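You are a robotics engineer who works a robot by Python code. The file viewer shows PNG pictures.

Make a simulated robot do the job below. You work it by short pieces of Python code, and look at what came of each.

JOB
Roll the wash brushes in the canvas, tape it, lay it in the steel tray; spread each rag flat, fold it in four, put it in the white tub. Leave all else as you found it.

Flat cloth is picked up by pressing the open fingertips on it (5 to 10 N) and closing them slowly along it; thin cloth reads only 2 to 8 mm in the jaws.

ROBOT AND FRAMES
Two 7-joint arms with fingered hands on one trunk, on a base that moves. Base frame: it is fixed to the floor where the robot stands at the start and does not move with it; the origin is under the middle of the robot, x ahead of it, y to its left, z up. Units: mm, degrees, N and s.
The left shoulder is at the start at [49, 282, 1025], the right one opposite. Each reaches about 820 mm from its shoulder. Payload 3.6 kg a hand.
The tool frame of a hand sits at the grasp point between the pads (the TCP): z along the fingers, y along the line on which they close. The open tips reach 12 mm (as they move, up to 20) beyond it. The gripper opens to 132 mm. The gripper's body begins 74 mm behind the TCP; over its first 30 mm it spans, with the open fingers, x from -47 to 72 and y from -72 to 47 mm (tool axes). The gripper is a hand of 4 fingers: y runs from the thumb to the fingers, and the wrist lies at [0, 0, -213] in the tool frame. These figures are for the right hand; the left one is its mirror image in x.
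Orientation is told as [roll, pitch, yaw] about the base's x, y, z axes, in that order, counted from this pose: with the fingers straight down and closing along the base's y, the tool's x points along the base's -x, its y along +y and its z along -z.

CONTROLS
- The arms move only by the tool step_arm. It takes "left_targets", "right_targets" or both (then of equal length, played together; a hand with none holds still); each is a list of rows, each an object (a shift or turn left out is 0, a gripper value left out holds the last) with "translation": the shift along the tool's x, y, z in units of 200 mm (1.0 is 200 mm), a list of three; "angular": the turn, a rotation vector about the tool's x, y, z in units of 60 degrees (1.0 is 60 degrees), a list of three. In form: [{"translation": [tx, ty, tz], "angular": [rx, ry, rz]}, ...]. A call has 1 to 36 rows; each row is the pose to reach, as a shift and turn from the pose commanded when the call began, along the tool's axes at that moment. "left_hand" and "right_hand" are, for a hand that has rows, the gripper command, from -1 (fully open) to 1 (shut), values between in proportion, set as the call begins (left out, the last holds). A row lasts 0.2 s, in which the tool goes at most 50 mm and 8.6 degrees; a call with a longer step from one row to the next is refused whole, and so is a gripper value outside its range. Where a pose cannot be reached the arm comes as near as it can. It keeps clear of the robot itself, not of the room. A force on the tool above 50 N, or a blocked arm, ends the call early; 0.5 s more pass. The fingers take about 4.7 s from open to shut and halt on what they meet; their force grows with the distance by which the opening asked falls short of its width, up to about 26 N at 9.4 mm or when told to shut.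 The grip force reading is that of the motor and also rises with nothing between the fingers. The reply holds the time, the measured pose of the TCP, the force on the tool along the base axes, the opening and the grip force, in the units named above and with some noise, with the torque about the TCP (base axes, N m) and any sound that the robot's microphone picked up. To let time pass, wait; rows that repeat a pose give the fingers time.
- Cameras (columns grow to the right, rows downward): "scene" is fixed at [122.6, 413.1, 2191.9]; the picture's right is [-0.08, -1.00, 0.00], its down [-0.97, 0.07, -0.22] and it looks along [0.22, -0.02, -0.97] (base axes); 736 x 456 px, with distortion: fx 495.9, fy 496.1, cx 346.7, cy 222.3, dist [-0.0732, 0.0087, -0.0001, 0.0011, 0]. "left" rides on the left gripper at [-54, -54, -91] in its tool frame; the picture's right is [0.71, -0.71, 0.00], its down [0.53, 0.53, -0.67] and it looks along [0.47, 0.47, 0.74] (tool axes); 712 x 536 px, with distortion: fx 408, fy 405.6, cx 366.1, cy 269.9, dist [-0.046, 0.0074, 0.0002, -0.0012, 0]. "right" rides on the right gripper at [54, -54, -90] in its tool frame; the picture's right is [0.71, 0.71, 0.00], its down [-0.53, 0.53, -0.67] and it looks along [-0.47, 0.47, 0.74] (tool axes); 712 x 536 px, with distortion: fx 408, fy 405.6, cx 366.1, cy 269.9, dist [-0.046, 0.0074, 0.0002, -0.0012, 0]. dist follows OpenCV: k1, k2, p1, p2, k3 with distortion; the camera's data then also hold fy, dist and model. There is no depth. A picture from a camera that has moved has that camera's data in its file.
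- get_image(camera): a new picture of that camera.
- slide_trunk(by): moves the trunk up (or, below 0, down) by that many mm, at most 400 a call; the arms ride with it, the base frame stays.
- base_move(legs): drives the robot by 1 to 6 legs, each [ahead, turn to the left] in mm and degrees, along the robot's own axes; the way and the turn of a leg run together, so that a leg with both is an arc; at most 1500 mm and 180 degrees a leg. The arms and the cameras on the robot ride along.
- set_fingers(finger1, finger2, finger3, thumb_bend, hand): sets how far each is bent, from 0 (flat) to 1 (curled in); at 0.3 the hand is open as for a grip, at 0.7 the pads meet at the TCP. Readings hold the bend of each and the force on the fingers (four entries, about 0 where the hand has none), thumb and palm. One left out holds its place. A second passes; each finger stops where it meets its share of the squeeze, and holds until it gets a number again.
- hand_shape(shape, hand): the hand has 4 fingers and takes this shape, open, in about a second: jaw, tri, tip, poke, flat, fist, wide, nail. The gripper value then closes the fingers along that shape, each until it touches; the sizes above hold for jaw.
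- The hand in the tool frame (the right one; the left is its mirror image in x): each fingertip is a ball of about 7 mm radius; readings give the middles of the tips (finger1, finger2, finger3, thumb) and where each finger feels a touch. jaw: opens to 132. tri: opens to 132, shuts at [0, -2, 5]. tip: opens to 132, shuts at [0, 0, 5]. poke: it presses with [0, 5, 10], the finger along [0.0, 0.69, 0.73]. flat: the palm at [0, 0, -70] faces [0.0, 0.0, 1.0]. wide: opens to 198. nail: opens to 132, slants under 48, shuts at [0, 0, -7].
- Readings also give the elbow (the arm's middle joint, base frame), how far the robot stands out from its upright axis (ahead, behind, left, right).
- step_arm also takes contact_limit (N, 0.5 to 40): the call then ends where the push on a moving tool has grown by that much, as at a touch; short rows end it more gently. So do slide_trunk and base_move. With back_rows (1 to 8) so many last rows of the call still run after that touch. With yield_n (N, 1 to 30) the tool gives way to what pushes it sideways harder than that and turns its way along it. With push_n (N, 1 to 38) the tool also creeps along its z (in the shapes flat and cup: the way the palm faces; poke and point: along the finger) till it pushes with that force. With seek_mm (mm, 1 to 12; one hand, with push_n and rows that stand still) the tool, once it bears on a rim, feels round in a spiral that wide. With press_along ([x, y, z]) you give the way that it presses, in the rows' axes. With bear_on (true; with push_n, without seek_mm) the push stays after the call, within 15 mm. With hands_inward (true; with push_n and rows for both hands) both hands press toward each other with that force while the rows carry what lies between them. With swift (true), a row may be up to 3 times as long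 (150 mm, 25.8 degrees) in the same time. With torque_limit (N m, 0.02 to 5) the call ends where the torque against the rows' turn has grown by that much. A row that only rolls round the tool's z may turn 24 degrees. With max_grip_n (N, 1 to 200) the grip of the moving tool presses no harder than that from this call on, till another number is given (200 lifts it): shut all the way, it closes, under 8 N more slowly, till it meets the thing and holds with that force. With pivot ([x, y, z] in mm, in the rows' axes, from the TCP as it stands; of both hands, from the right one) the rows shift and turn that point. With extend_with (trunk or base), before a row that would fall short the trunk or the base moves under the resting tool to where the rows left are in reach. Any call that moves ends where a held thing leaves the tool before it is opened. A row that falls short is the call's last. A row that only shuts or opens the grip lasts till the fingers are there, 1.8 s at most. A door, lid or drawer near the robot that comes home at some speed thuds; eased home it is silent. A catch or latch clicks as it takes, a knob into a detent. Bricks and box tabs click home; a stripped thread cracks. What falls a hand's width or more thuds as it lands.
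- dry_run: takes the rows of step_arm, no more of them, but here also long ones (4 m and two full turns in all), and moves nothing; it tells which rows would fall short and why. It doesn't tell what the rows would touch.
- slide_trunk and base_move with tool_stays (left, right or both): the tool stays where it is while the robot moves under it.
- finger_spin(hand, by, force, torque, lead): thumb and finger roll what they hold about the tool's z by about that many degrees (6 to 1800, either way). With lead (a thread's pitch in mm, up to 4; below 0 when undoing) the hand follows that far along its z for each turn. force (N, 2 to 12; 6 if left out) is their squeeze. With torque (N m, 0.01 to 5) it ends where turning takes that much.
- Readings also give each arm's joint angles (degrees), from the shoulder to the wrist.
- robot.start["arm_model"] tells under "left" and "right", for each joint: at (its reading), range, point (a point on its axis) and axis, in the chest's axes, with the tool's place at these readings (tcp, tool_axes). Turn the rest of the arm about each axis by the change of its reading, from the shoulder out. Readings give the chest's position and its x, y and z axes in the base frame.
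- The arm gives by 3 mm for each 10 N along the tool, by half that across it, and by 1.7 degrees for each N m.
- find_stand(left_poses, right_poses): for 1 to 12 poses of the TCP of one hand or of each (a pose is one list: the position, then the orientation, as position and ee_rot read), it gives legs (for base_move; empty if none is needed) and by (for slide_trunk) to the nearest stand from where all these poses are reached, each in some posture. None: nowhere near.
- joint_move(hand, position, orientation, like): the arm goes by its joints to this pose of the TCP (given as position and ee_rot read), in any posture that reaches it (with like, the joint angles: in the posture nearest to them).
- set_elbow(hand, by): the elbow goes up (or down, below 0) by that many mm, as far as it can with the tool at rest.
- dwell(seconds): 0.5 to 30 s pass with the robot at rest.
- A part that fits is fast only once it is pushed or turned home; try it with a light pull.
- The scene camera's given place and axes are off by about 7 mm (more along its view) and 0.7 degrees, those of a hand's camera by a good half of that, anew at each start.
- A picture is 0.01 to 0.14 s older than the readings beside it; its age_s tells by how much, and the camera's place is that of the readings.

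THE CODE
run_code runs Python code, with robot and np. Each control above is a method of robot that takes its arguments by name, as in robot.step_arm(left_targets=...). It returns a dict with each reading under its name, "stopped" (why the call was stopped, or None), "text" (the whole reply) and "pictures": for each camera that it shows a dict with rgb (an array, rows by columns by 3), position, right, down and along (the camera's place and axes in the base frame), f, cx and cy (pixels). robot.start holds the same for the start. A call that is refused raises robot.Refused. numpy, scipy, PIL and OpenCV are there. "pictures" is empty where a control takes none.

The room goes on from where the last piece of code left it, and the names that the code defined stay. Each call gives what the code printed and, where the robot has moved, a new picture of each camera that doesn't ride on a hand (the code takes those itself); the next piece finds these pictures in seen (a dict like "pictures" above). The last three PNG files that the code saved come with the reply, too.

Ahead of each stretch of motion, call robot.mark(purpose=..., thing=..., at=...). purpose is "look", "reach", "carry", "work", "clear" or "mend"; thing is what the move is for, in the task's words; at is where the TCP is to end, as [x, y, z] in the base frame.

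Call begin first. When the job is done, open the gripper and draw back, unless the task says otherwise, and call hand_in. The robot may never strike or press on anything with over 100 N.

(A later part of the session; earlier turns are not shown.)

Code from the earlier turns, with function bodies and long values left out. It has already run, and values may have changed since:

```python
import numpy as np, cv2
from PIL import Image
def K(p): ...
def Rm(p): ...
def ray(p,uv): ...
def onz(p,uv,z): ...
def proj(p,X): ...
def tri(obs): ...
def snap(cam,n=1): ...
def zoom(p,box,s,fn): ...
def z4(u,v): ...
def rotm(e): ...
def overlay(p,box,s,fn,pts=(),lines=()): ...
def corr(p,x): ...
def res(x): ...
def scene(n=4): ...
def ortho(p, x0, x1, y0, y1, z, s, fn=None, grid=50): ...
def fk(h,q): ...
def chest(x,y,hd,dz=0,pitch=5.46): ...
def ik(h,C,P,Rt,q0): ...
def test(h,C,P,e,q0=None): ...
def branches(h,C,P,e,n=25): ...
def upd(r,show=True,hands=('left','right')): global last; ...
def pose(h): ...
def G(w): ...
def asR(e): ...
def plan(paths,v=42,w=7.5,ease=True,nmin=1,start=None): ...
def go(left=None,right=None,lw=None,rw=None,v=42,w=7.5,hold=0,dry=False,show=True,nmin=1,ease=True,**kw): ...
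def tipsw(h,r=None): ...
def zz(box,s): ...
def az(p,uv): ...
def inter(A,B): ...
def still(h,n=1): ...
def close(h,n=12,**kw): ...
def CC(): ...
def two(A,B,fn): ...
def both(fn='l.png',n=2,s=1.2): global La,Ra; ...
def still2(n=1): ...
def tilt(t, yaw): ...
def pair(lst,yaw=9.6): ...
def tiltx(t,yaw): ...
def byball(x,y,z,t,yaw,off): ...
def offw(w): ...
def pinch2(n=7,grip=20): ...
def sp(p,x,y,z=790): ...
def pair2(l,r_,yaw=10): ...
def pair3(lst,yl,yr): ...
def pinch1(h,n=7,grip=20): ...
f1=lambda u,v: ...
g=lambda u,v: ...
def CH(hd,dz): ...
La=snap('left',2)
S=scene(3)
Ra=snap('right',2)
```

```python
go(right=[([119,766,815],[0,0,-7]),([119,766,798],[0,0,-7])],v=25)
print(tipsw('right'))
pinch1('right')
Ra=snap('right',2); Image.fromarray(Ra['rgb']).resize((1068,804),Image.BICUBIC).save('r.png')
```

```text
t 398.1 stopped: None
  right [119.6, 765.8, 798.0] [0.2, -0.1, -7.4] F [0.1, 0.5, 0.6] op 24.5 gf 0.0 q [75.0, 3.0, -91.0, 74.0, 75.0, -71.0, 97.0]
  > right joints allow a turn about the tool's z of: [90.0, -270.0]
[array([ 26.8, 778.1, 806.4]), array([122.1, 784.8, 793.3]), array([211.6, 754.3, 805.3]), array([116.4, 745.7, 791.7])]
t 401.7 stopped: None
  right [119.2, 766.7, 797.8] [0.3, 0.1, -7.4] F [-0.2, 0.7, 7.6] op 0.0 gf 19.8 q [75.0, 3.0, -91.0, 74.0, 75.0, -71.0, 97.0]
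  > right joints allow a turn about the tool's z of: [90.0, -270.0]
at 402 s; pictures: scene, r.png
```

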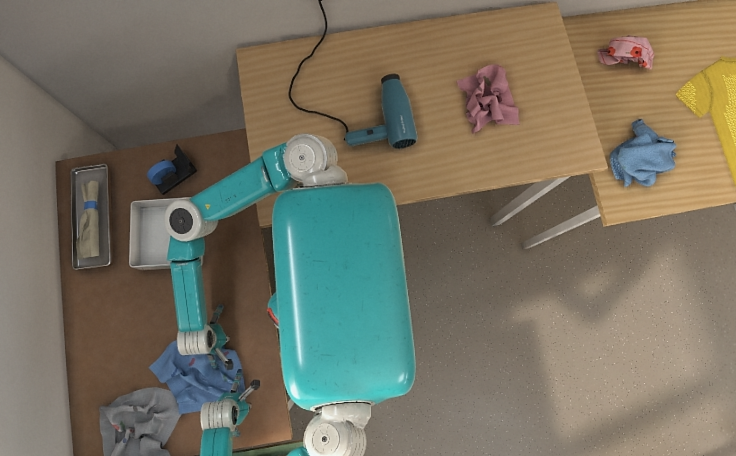

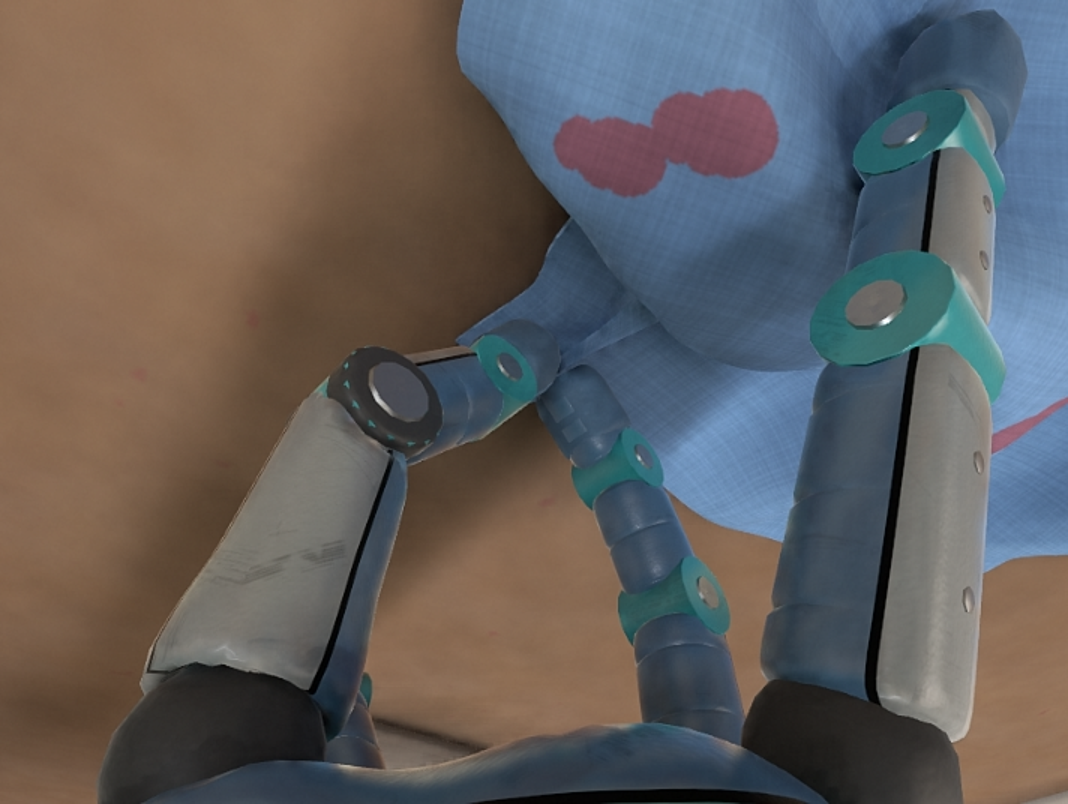

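```python
robot.mark(purpose='work',thing='blue rag (spread flat)',at=[205,800,1040])
go(left=[([-52,712,835],[0,0,-4])],right=[([128,764,835],[0,0,-5])],v=20)
both('b.png')
```

```text
t 403.5 stopped: None
  left [-52.0, 712.8, 834.7] [0.3, 0.2, -4.4] F [-0.4, -0.3, 0.4] op 0.0 gf 20.2 q [74.0, 60.0, -104.0, 127.0, -116.0, 61.0, -96.0]
  right [128.5, 763.4, 831.9] [0.0, 0.0, -4.9] F [-0.4, 0.2, -0.2] op 0.0 gf 19.4 q [78.0, 7.0, -89.0, 82.0, 76.0, -74.0, 97.0]
  > left joints allow a turn about the tool's z of: [100.0, -310.0]
  > right joints allow a turn about the tool's z of: [90.0, -270.0]
at 404 s; pictures: scene, b.png
```

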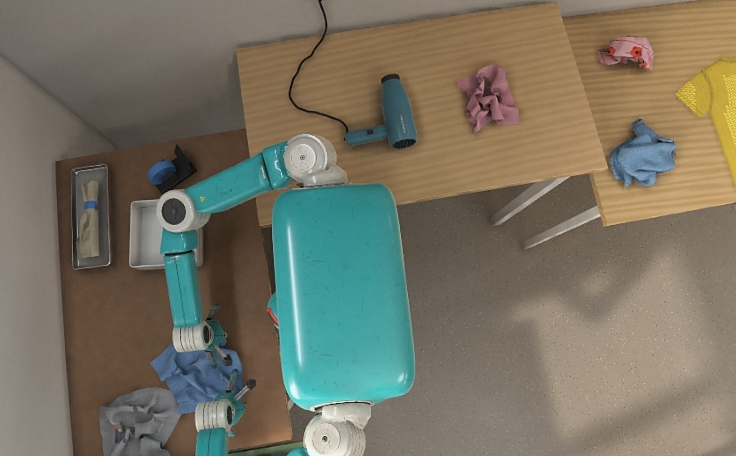

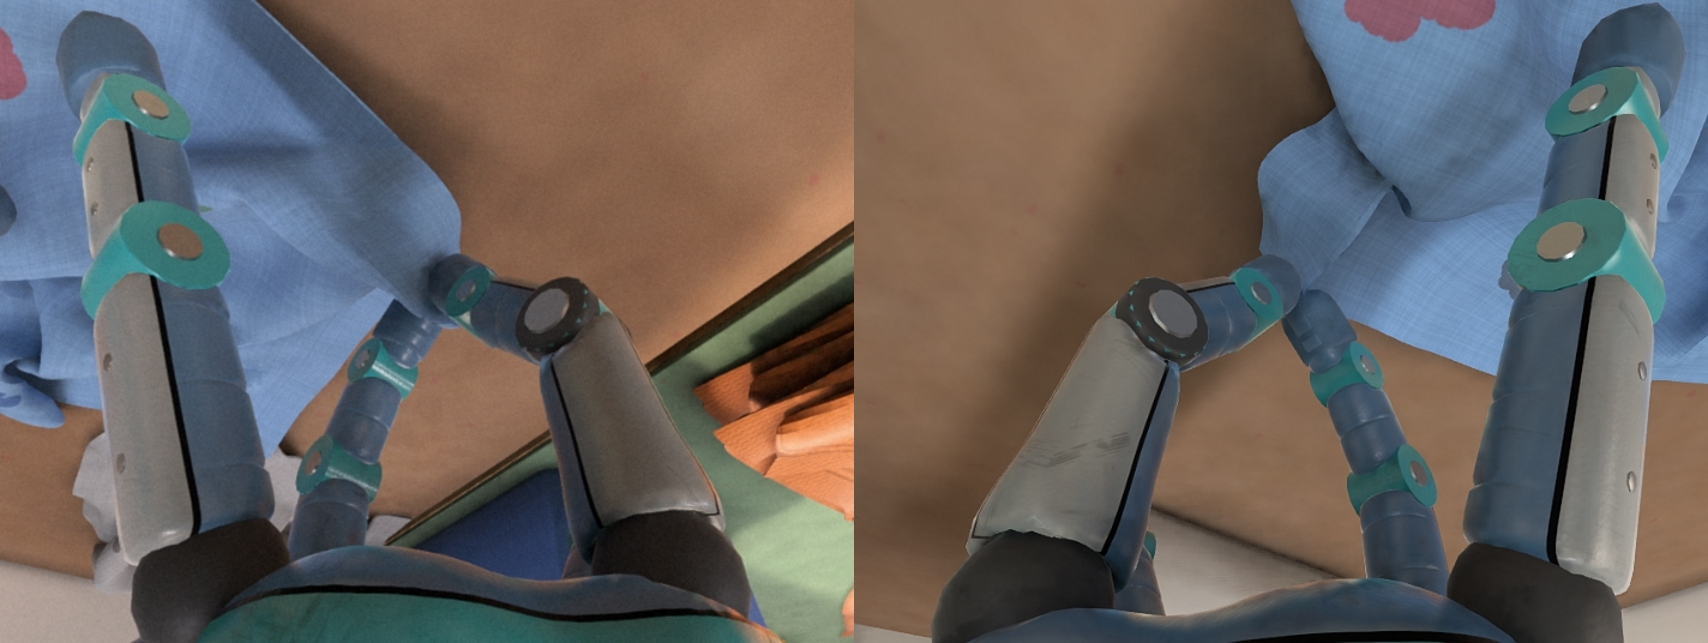

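```python
go(left=[([-25,760,900],[0,0,-2]),([5,830,1030],[0,0,0])],right=[([172,785,904],[0,0,-2]),([210,836,1034],[0,0,0])],v=35)
both('b.png'); S=scene(3); ortho(S,-180,340,620,1100,783,2.2,'o1.png',50)
```

```text
t 405.6 stopped: None
  left [3.8, 829.9, 1029.5] [-0.1, -0.1, 0.3] F [0.0, -0.1, 0.1] op 0.0 gf 20.3 q [96.0, 57.0, -88.0, 109.0, -78.0, 77.0, -111.0]
  right [209.9, 836.1, 1034.4] [-0.3, 0.0, -0.3] F [-0.1, 0.0, -0.3] op 0.0 gf 19.9 q [92.0, 29.0, -74.0, 91.0, 95.0, -89.0, 82.0]
  > left joints allow a turn about the tool's z of: [60.0, -310.0]
  > right joints allow a turn about the tool's z of: [90.0, -250.0]
at 407 s; pictures: scene, b.png, o1.png
```

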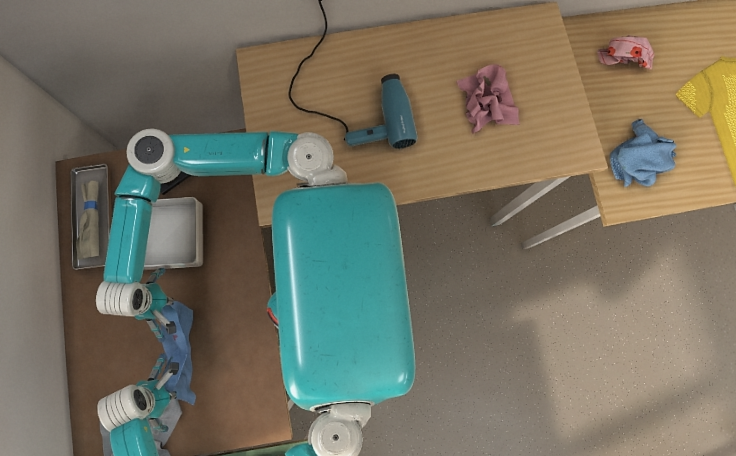

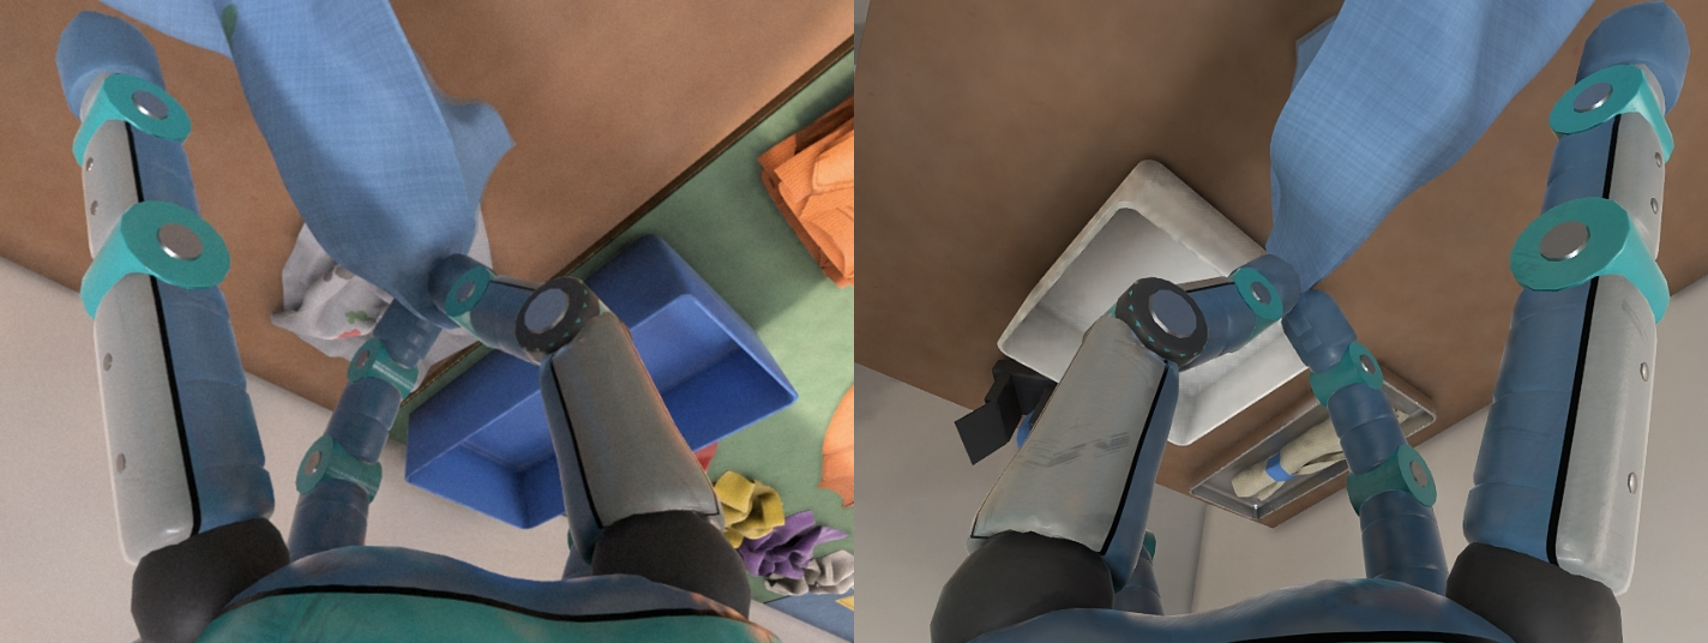

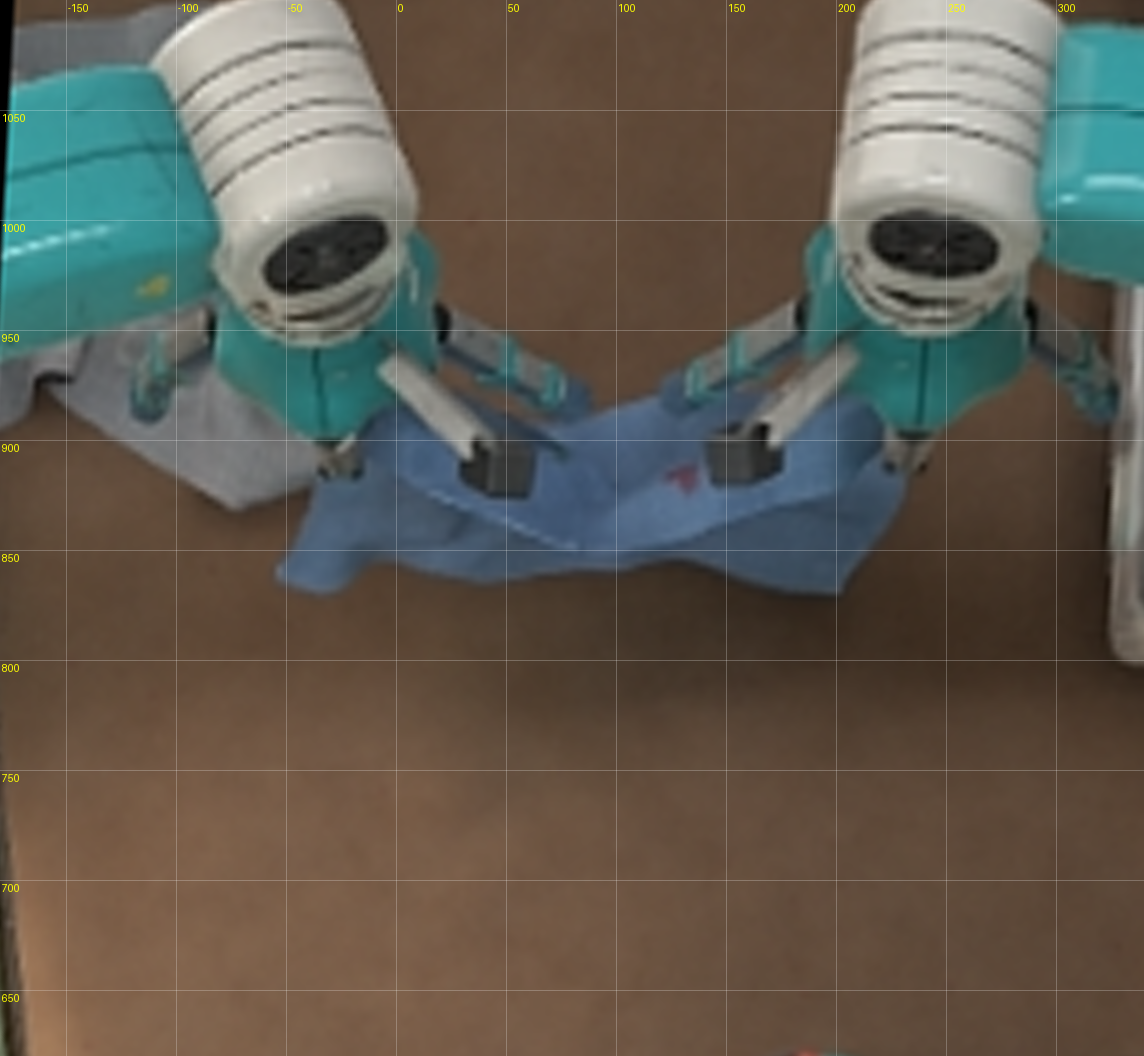

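```python
def edge3d(pA,uvsA,pB,uvsB):
    # for each point of A find the best match along polyline of B
    uvsB=np.array(uvsB,float); t=np.linspace(0,len(uvsB)-1,300)
    B=np.stack([np.interp(t,np.arange(len(uvsB)),uvsB[:,i]) for i in (0,1)],1)
    out=[]
    for uv in uvsA:
        best=min((tri([(pA,uv),(pB,b)]) for b in B),key=lambda r:r[1][0]); out.append(best)
    return out
sc=[proj(S,np.array([x,y,783.]))[0] for x,y in [(-15,900),(5,882),(40,866),(85,850),(130,858),(170,872),(205,884),(222,905)]]
for X,e in edge3d(La,[(461/1.2,215/1.2),(436/1.2,110/1.2),(410/1.2,50/1.2),(386/1.2,2/1.2)],S,sc[:4]): print(X.round(),e)
for X,e in edge3d(Ra,[((1277-854)/1.2,205/1.2),((1271-854)/1.2,150/1.2),((1305-854)/1.2,65/1.2),((1345-854)/1.2,2/1.2)],S,sc[3:]): print(X.round(),e)
print(tri([(La,(514/1.2,146/1.2)),(S,proj(S,np.array([-55,840,783.]))[0])]))
print(tri([(Ra,((1296-854)/1.2,40/1.2)),(S,proj(S,np.array([202,831,783.]))[0])]))
```

```text
[  14.  813. 1017.] [0.0, 0.0]
[  33.  802. 1009.] [0.0, 0.0]
[  45.  798. 1004.] [0.1, 0.1]
[ 54. 796. 997.] [0.1, 0.1]
[ 204.  824. 1006.] [0.0, 0.0]
[ 194.  813. 1004.] [0.1, 0.1]
[175. 806. 998.] [0.0, 0.0]
[160. 805. 984.] [0.0, 0.0]
(array([-47.3, 820.7, 849. ]), [0.9, 0.9])
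(array([201.7, 829.9, 786.4]), [0.0, 0.0])
at 407 s; pictures: none, as the robot has not moved
```

```python
go(left=[([6,925,1058],[0,0,0])],right=[([246,931,1062],[0,0,0])],v=25)
both('b.png'); S=scene(3); ortho(S,-180,340,760,1200,783,2.2,'o1.png',50)
```

```text
t 409.0 stopped: None
  left [6.3, 925.6, 1058.0] [0.0, 0.0, 0.3] F [0.1, -0.3, 0.0] op 0.0 gf 20.3 q [97.0, 47.0, -86.0, 82.0, -75.0, 84.0, -128.0]
  right [244.7, 931.2, 1061.3] [0.1, 0.0, 0.3] F [-0.2, 0.0, 0.1] op 0.0 gf 19.5 q [95.0, 28.0, -74.0, 69.0, 96.0, -92.0, 61.0]
  > left joints allow a turn about the tool's z of: [40.0, -320.0]
  > right joints allow a turn about the tool's z of: [110.0, -230.0]
at 410 s; pictures: scene, b.png, o1.png
```

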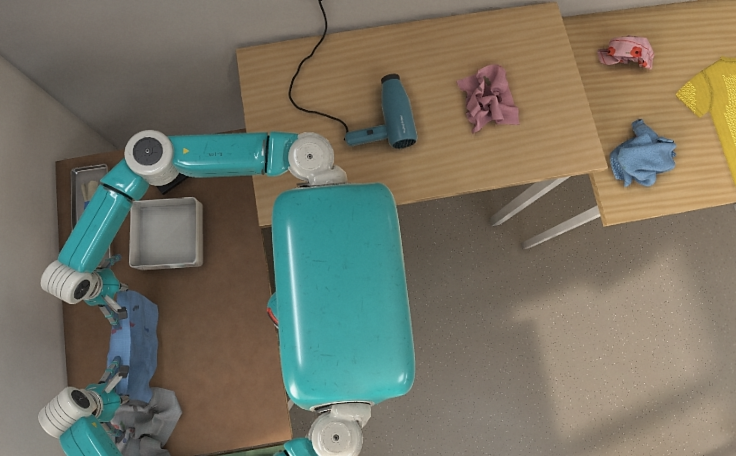

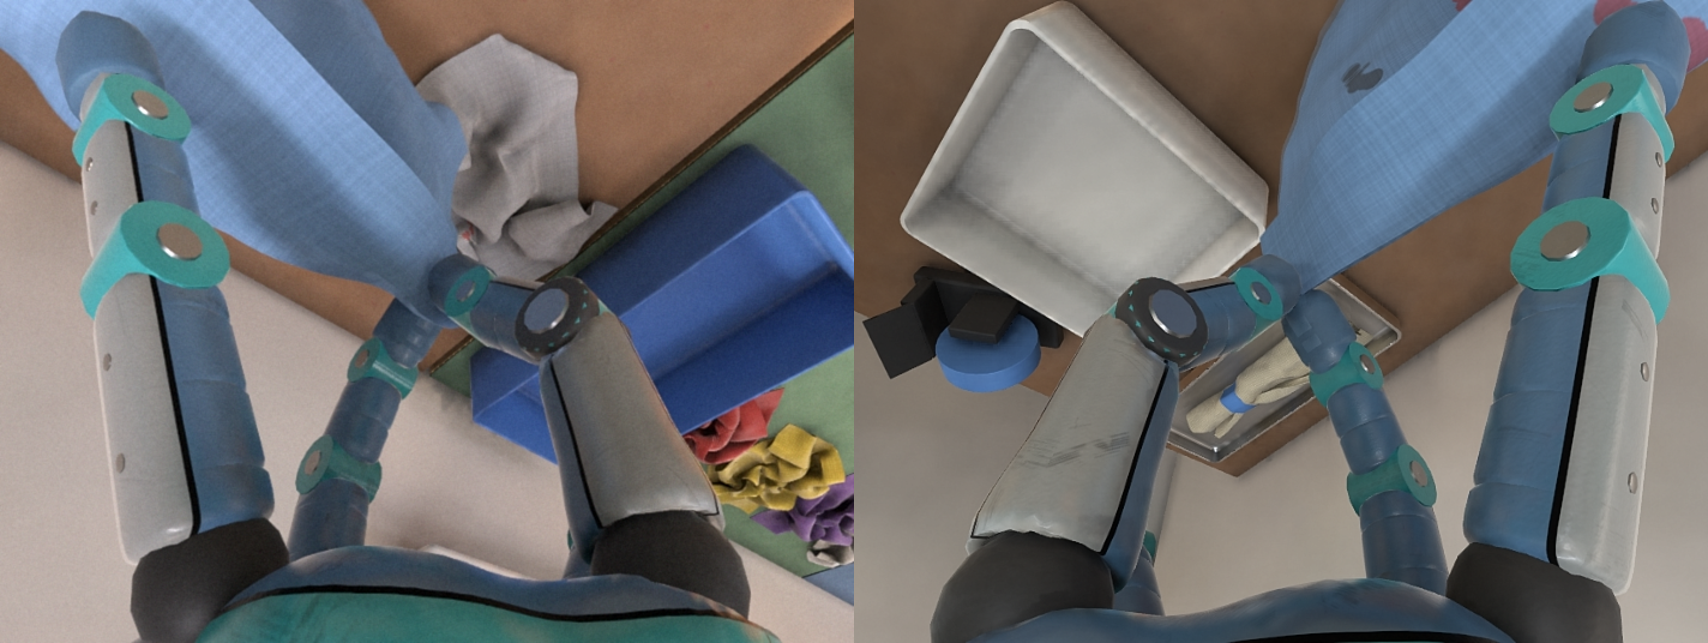

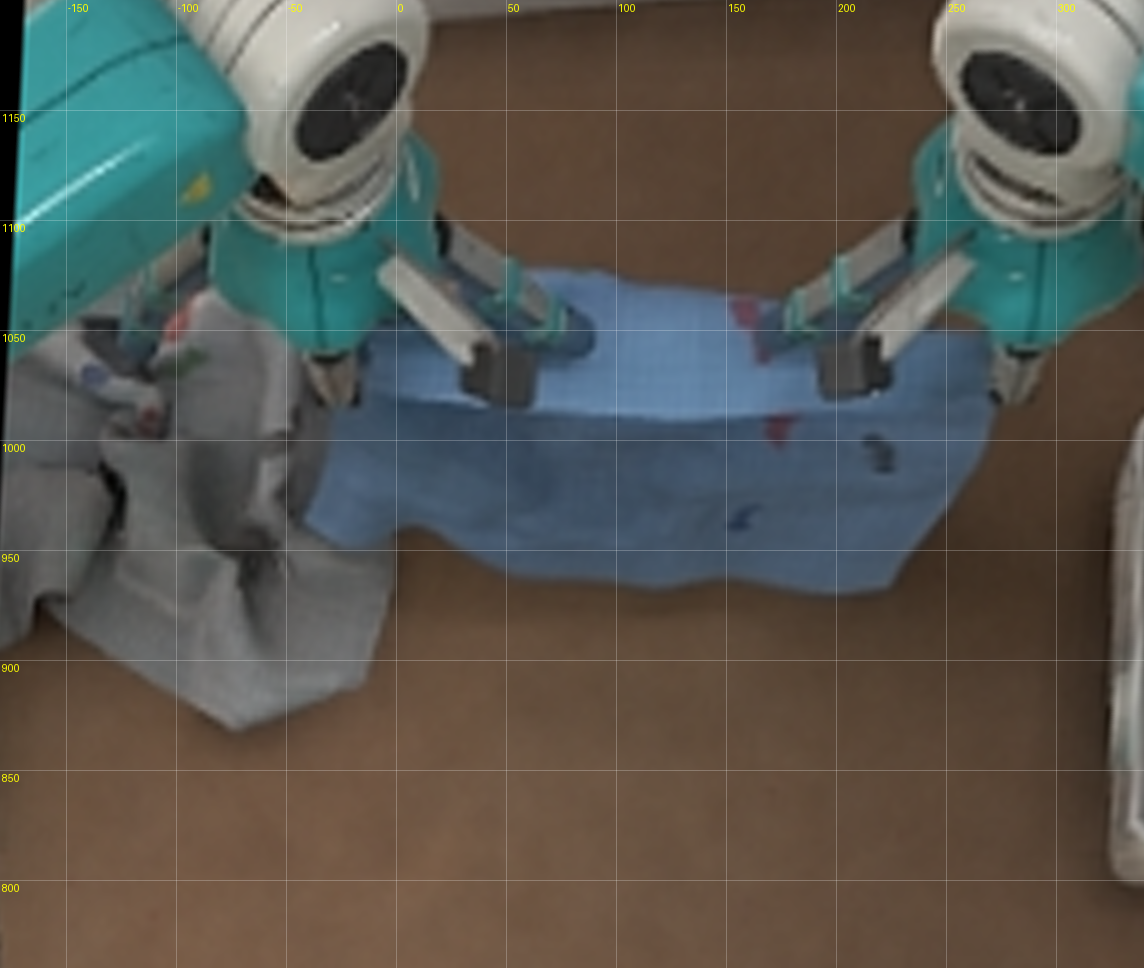

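```python
robot.mark(purpose='work',thing='blue rag (spread flat)',at=[252,664,803])
go(left=[([12,900,1000],[0,0,-2]),([14,820,905],[0,0,-4]),([14,735,825],[0,0,-5]),([14,688,800],[0,0,-5])],
   right=[([251,895,1020],[0,0,-2]),([253,805,915],[0,0,-4]),([253,712,830],[0,0,-5]),([253,665,804],[0,0,-5])],v=30)
both('b.png'); S=scene(3); ortho(S,-180,380,580,1000,783,2.2,'o1.png',50)
```

```text
t 413.5 stopped: None
  left [13.3, 687.0, 800.0] [-0.1, -0.2, -5.4] F [0.1, -0.3, 0.3] op 0.0 gf 20.2 q [72.0, 46.0, -106.0, 124.0, -122.0, 63.0, -84.0]
  right [253.4, 665.3, 804.3] [0.2, -0.1, -5.1] F [-0.1, 0.2, 0.3] op 0.0 gf 19.7 q [67.0, 26.0, -96.0, 117.0, 59.0, -76.0, 116.0]
  > left joints allow a turn about the tool's z of: [130.0, -310.0]
  > right joints allow a turn about the tool's z of: [90.0, -240.0]
at 413 s; pictures: scene, b.png, o1.png
```

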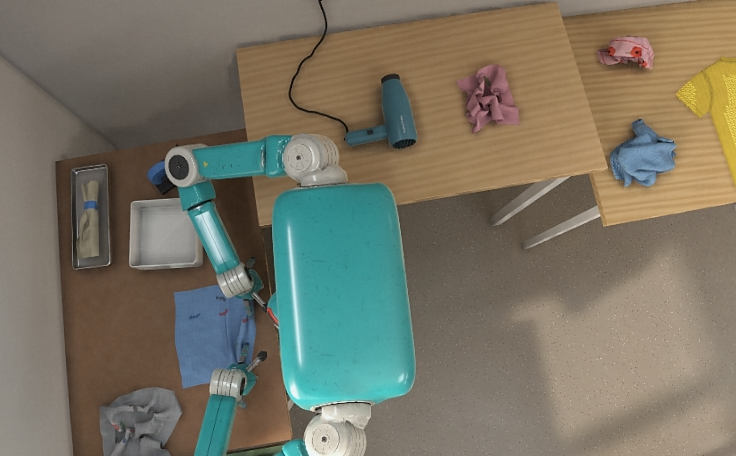

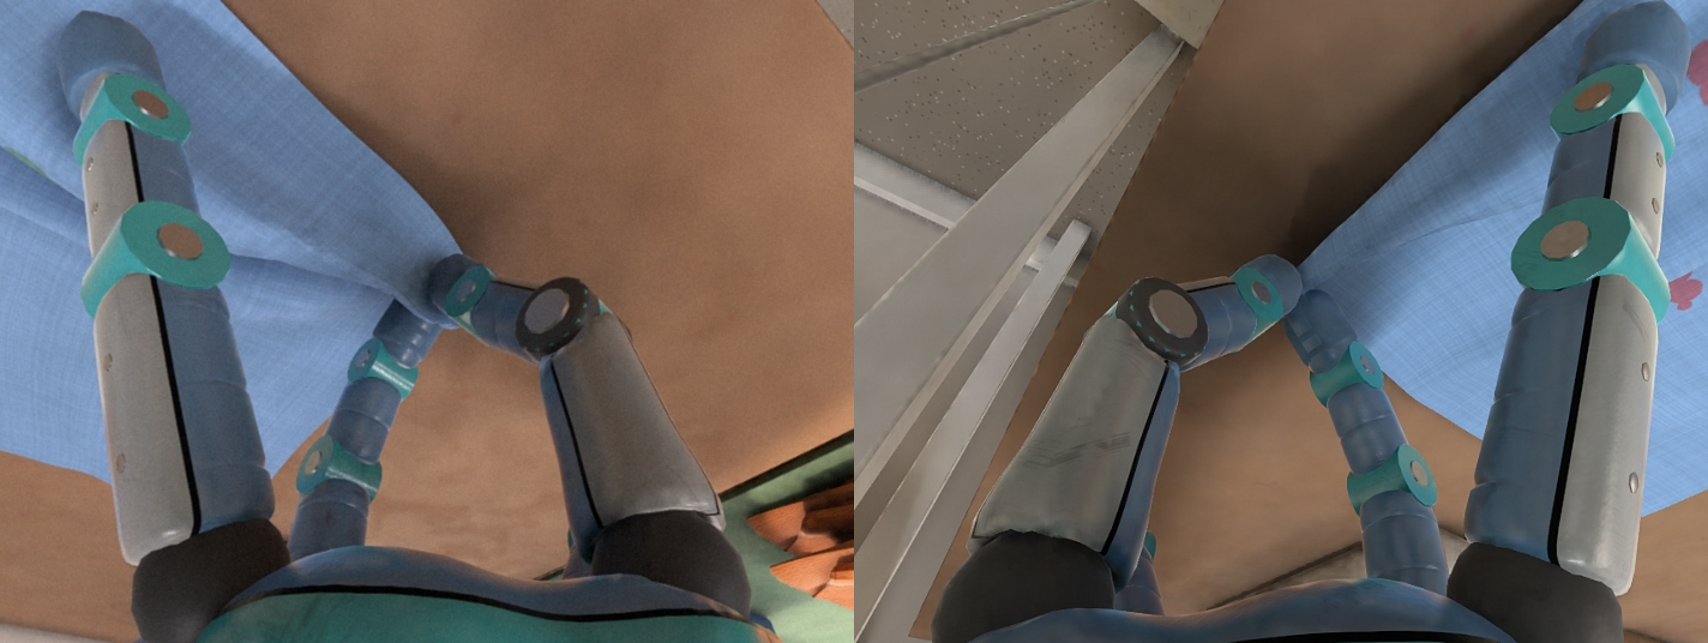

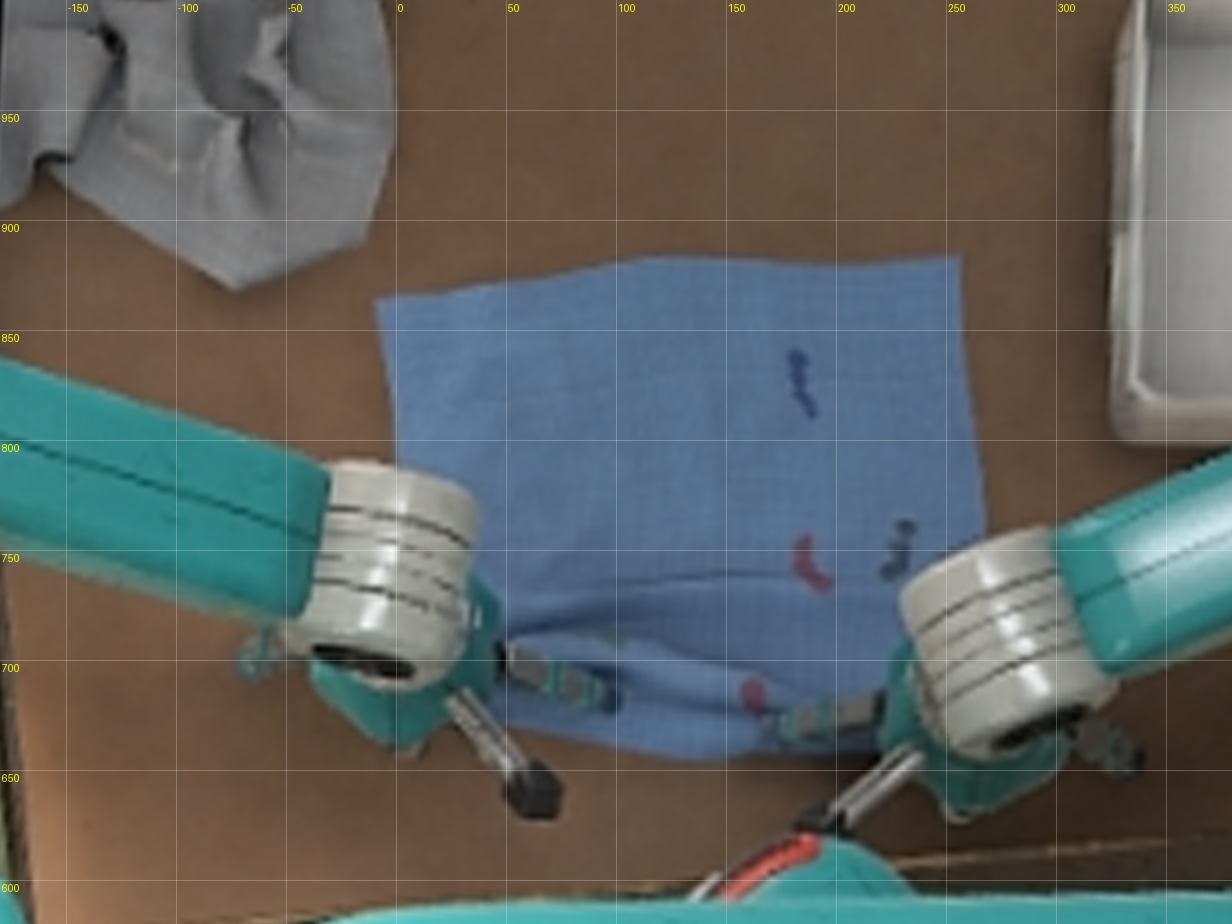

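```python
upd(robot.step_arm(**still2(2),push_n=3))
PL,_=pose('left');PR,_=pose('right')
go(left=[(PL+[-2,-24,0],None)],right=[(PR+[-1,-16,0],None)],lw=48,rw=32,nmin=8,ease=False,push_n=3)
both('b.png')
```

```text
t 414.2 stopped: None
  left [13.2, 687.4, 798.6] [-0.1, -0.2, -5.4] F [0.1, -0.8, 0.0] op 0.0 gf 20.2 q [72.0, 45.0, -106.0, 124.0, -122.0, 63.0, -84.0]
  right [253.4, 665.5, 802.4] [0.1, -0.2, -5.2] F [-0.3, 0.2, 0.3] op 0.0 gf 20.1 q [67.0, 26.0, -96.0, 117.0, 59.0, -76.0, 116.0]
  > left joints allow a turn about the tool's z of: [130.0, -310.0]
  > right joints allow a turn about the tool's z of: [90.0, -240.0]
t 416.2 stopped: None
  left [11.0, 663.1, 794.8] [-0.2, -0.2, -5.4] F [-0.1, -0.4, 0.3] op 47.9 gf 0.0 q [70.0, 45.0, -107.0, 127.0, -126.0, 64.0, -80.0]
  right [253.0, 648.7, 798.2] [0.2, -0.2, -5.1] F [0.0, 0.3, 0.5] op 32.5 gf 0.0 q [66.0, 25.0, -97.0, 118.0, 57.0, -77.0, 118.0]
  > left joints allow a turn about the tool's z of: [140.0, -310.0]
  > right joints allow a turn about the tool's z of: [90.0, -220.0]
at 416 s; pictures: scene, b.png
```

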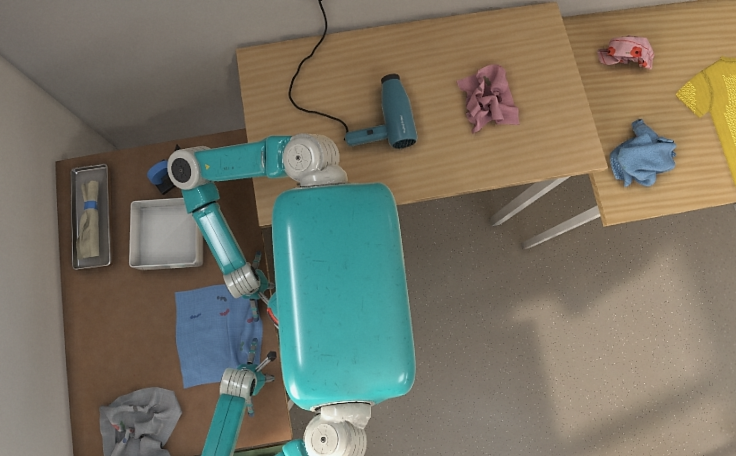

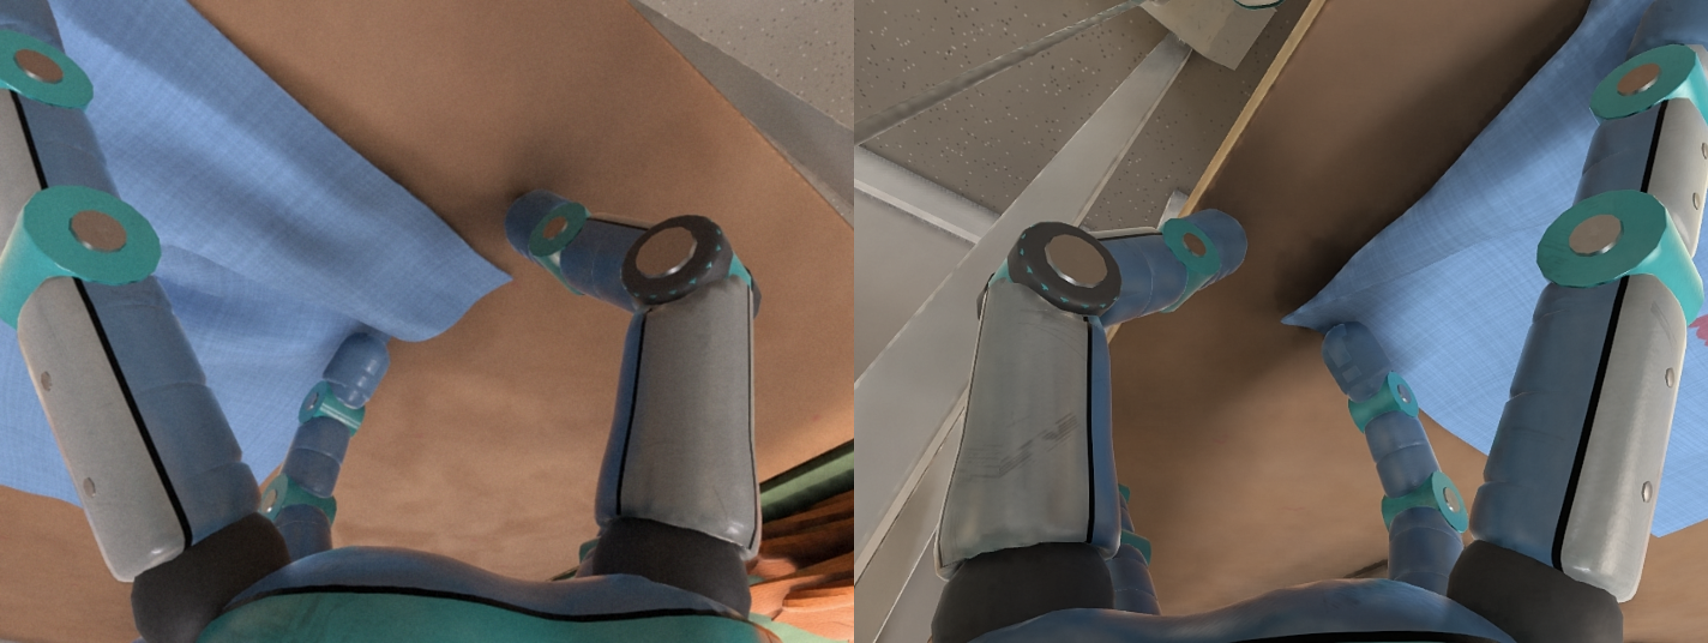

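```python
robot.mark(purpose='clear',thing='blue rag',at=[300,735,880])
go(left=[([8,665,830],None),([-45,730,880],[0,0,0])],right=[([256,652,834],None),([305,730,885],[0,0,-5])],lw=28,rw=28)
both('b.png'); S=scene(3); ortho(S,-100,360,580,940,783,3,'o1.png',50)
```

```text
t 417.7 stopped: None
  left [-44.6, 730.2, 880.6] [0.1, 0.0, 0.2] F [0.0, -0.5, 0.3] op 27.6 gf 0.1 q [80.0, 62.0, -102.0, 128.0, -107.0, 63.0, -95.0]
  right [305.0, 730.8, 885.3] [-0.4, 0.0, -5.1] F [-0.1, 0.2, 0.1] op 28.3 gf 0.0 q [74.0, 41.0, -87.0, 121.0, 74.0, -77.0, 102.0]
  > left joints allow a turn about the tool's z of: [80.0, -290.0]
  > right joints allow a turn about the tool's z of: [90.0, -280.0]
at 418 s; pictures: scene, b.png, o1.png
```

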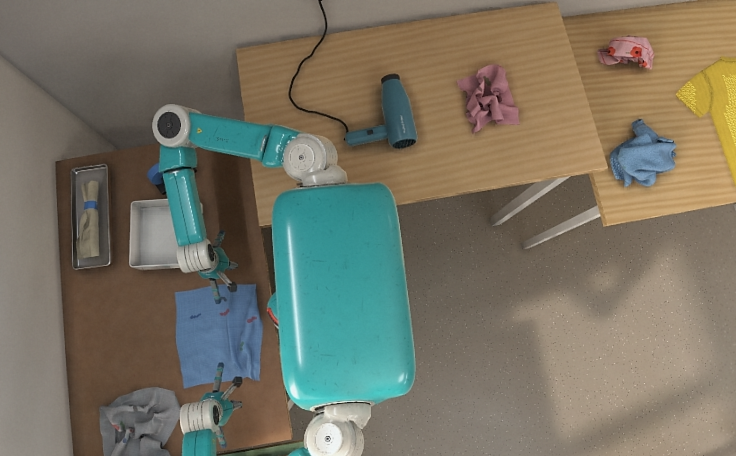

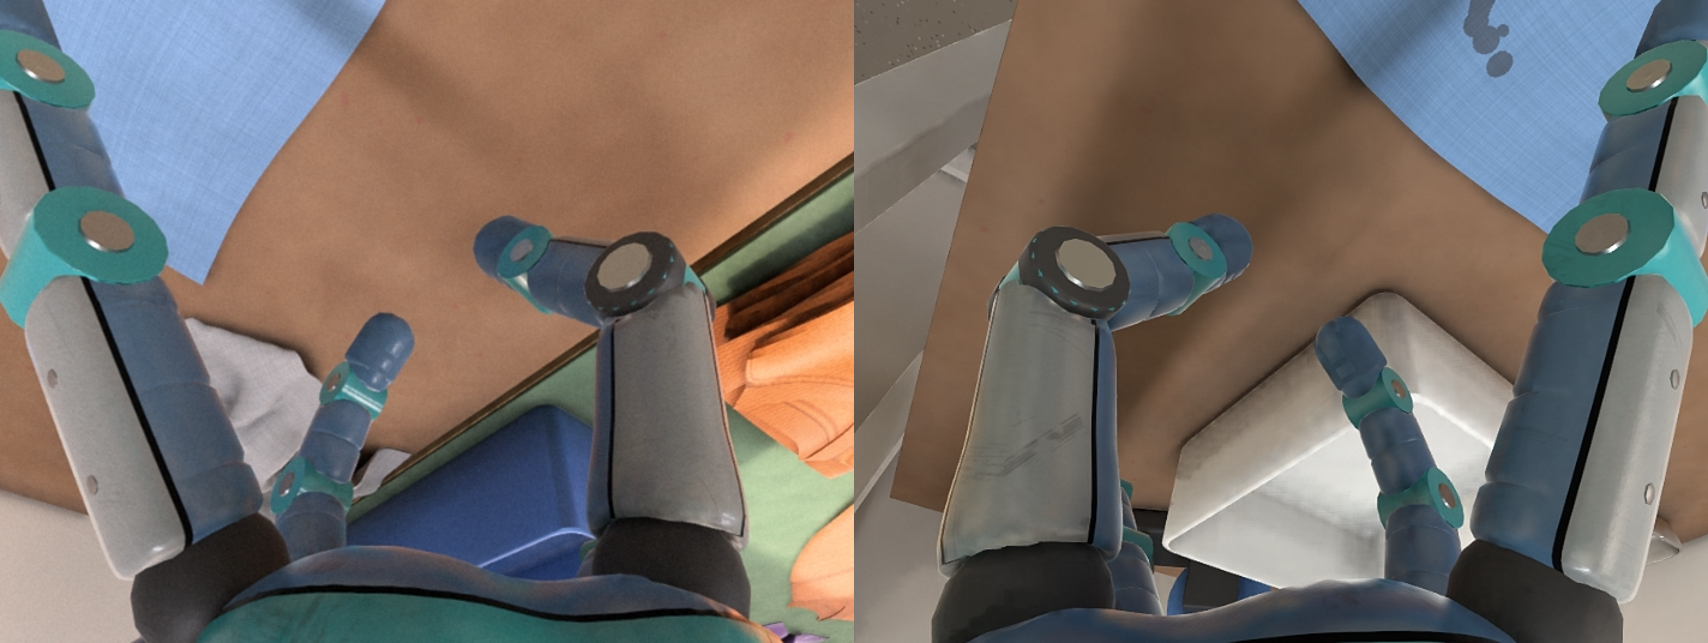

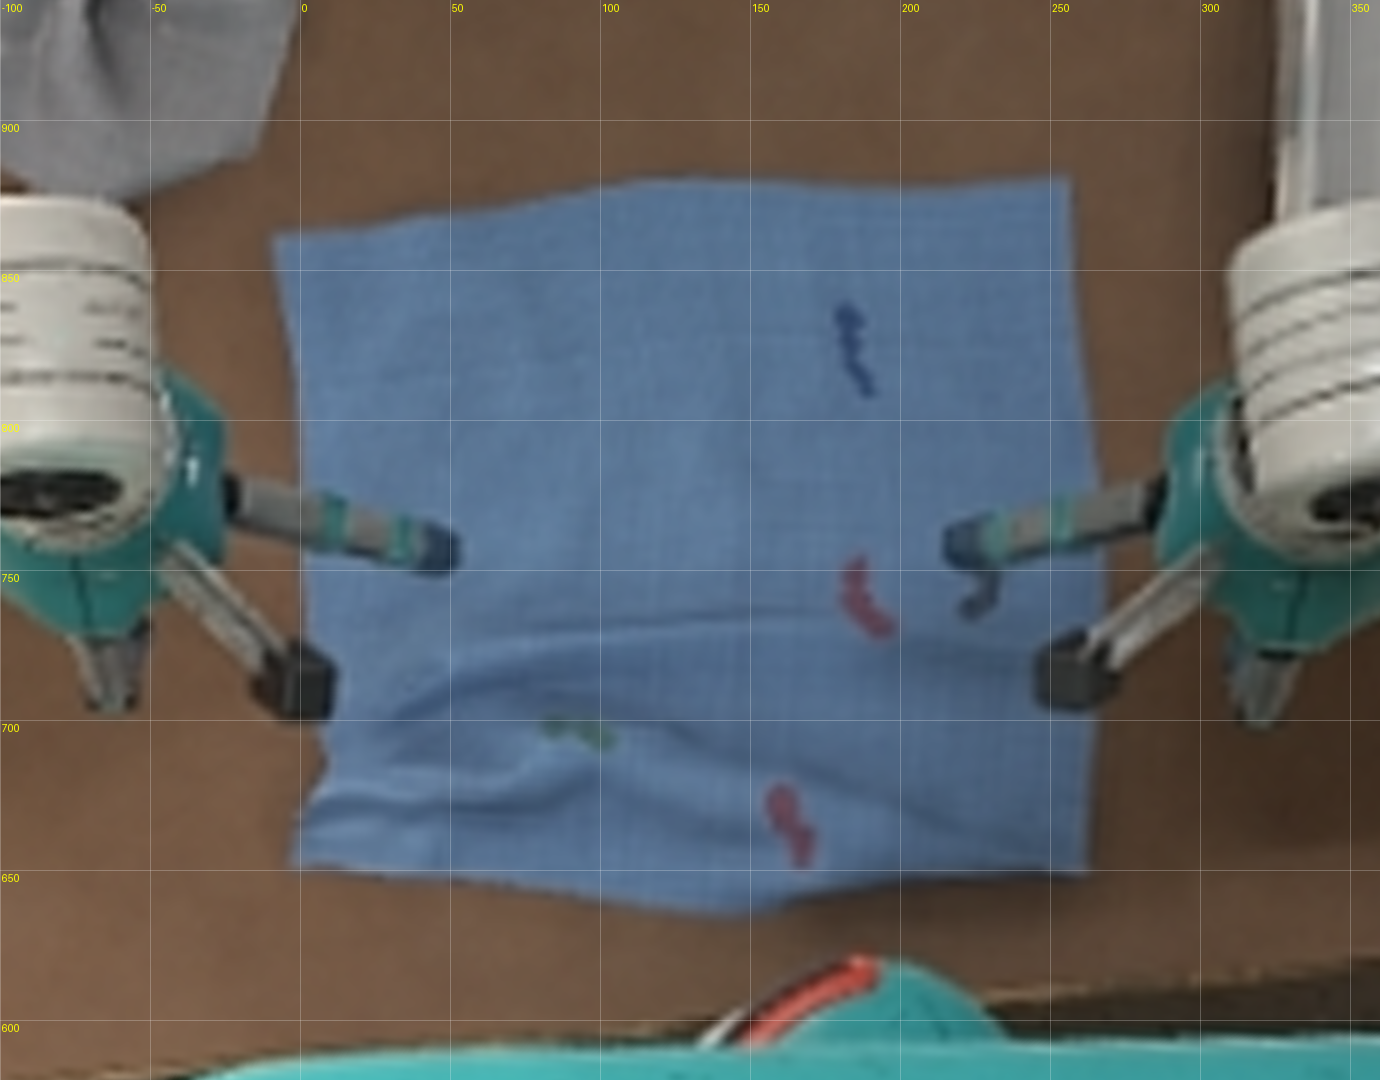

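```python
robot.mark(purpose='work',thing='blue rag (smooth flat)',at=[250,690,800])
go(left=[([5,680,850],[0,0,0])],right=[([262,672,856],[0,0,0])],lw=66,rw=56)
both('b.png',s=1.3)
two(ortho(La,-40,140,600,780,783,4,None,20),ortho(Ra,130,310,600,780,787,4,None,20),'o1.png')
```

```text
t 419.5 stopped: None
  left [5.1, 679.7, 849.7] [0.1, 0.1, -0.3] F [-0.1, -0.4, 0.4] op 65.5 gf 0.1 q [76.0, 51.0, -103.0, 132.0, -117.0, 67.0, -78.0]
  right [263.1, 672.7, 855.1] [0.3, 0.3, 0.3] F [0.0, 0.0, -0.1] op 55.6 gf 0.1 q [72.0, 30.0, -91.0, 123.0, 65.0, -79.0, 111.0]
  > left joints allow a turn about the tool's z of: [140.0, -280.0]
  > right joints allow a turn about the tool's z of: [80.0, -300.0]
at 420 s; pictures: scene, b.png, o1.png
```

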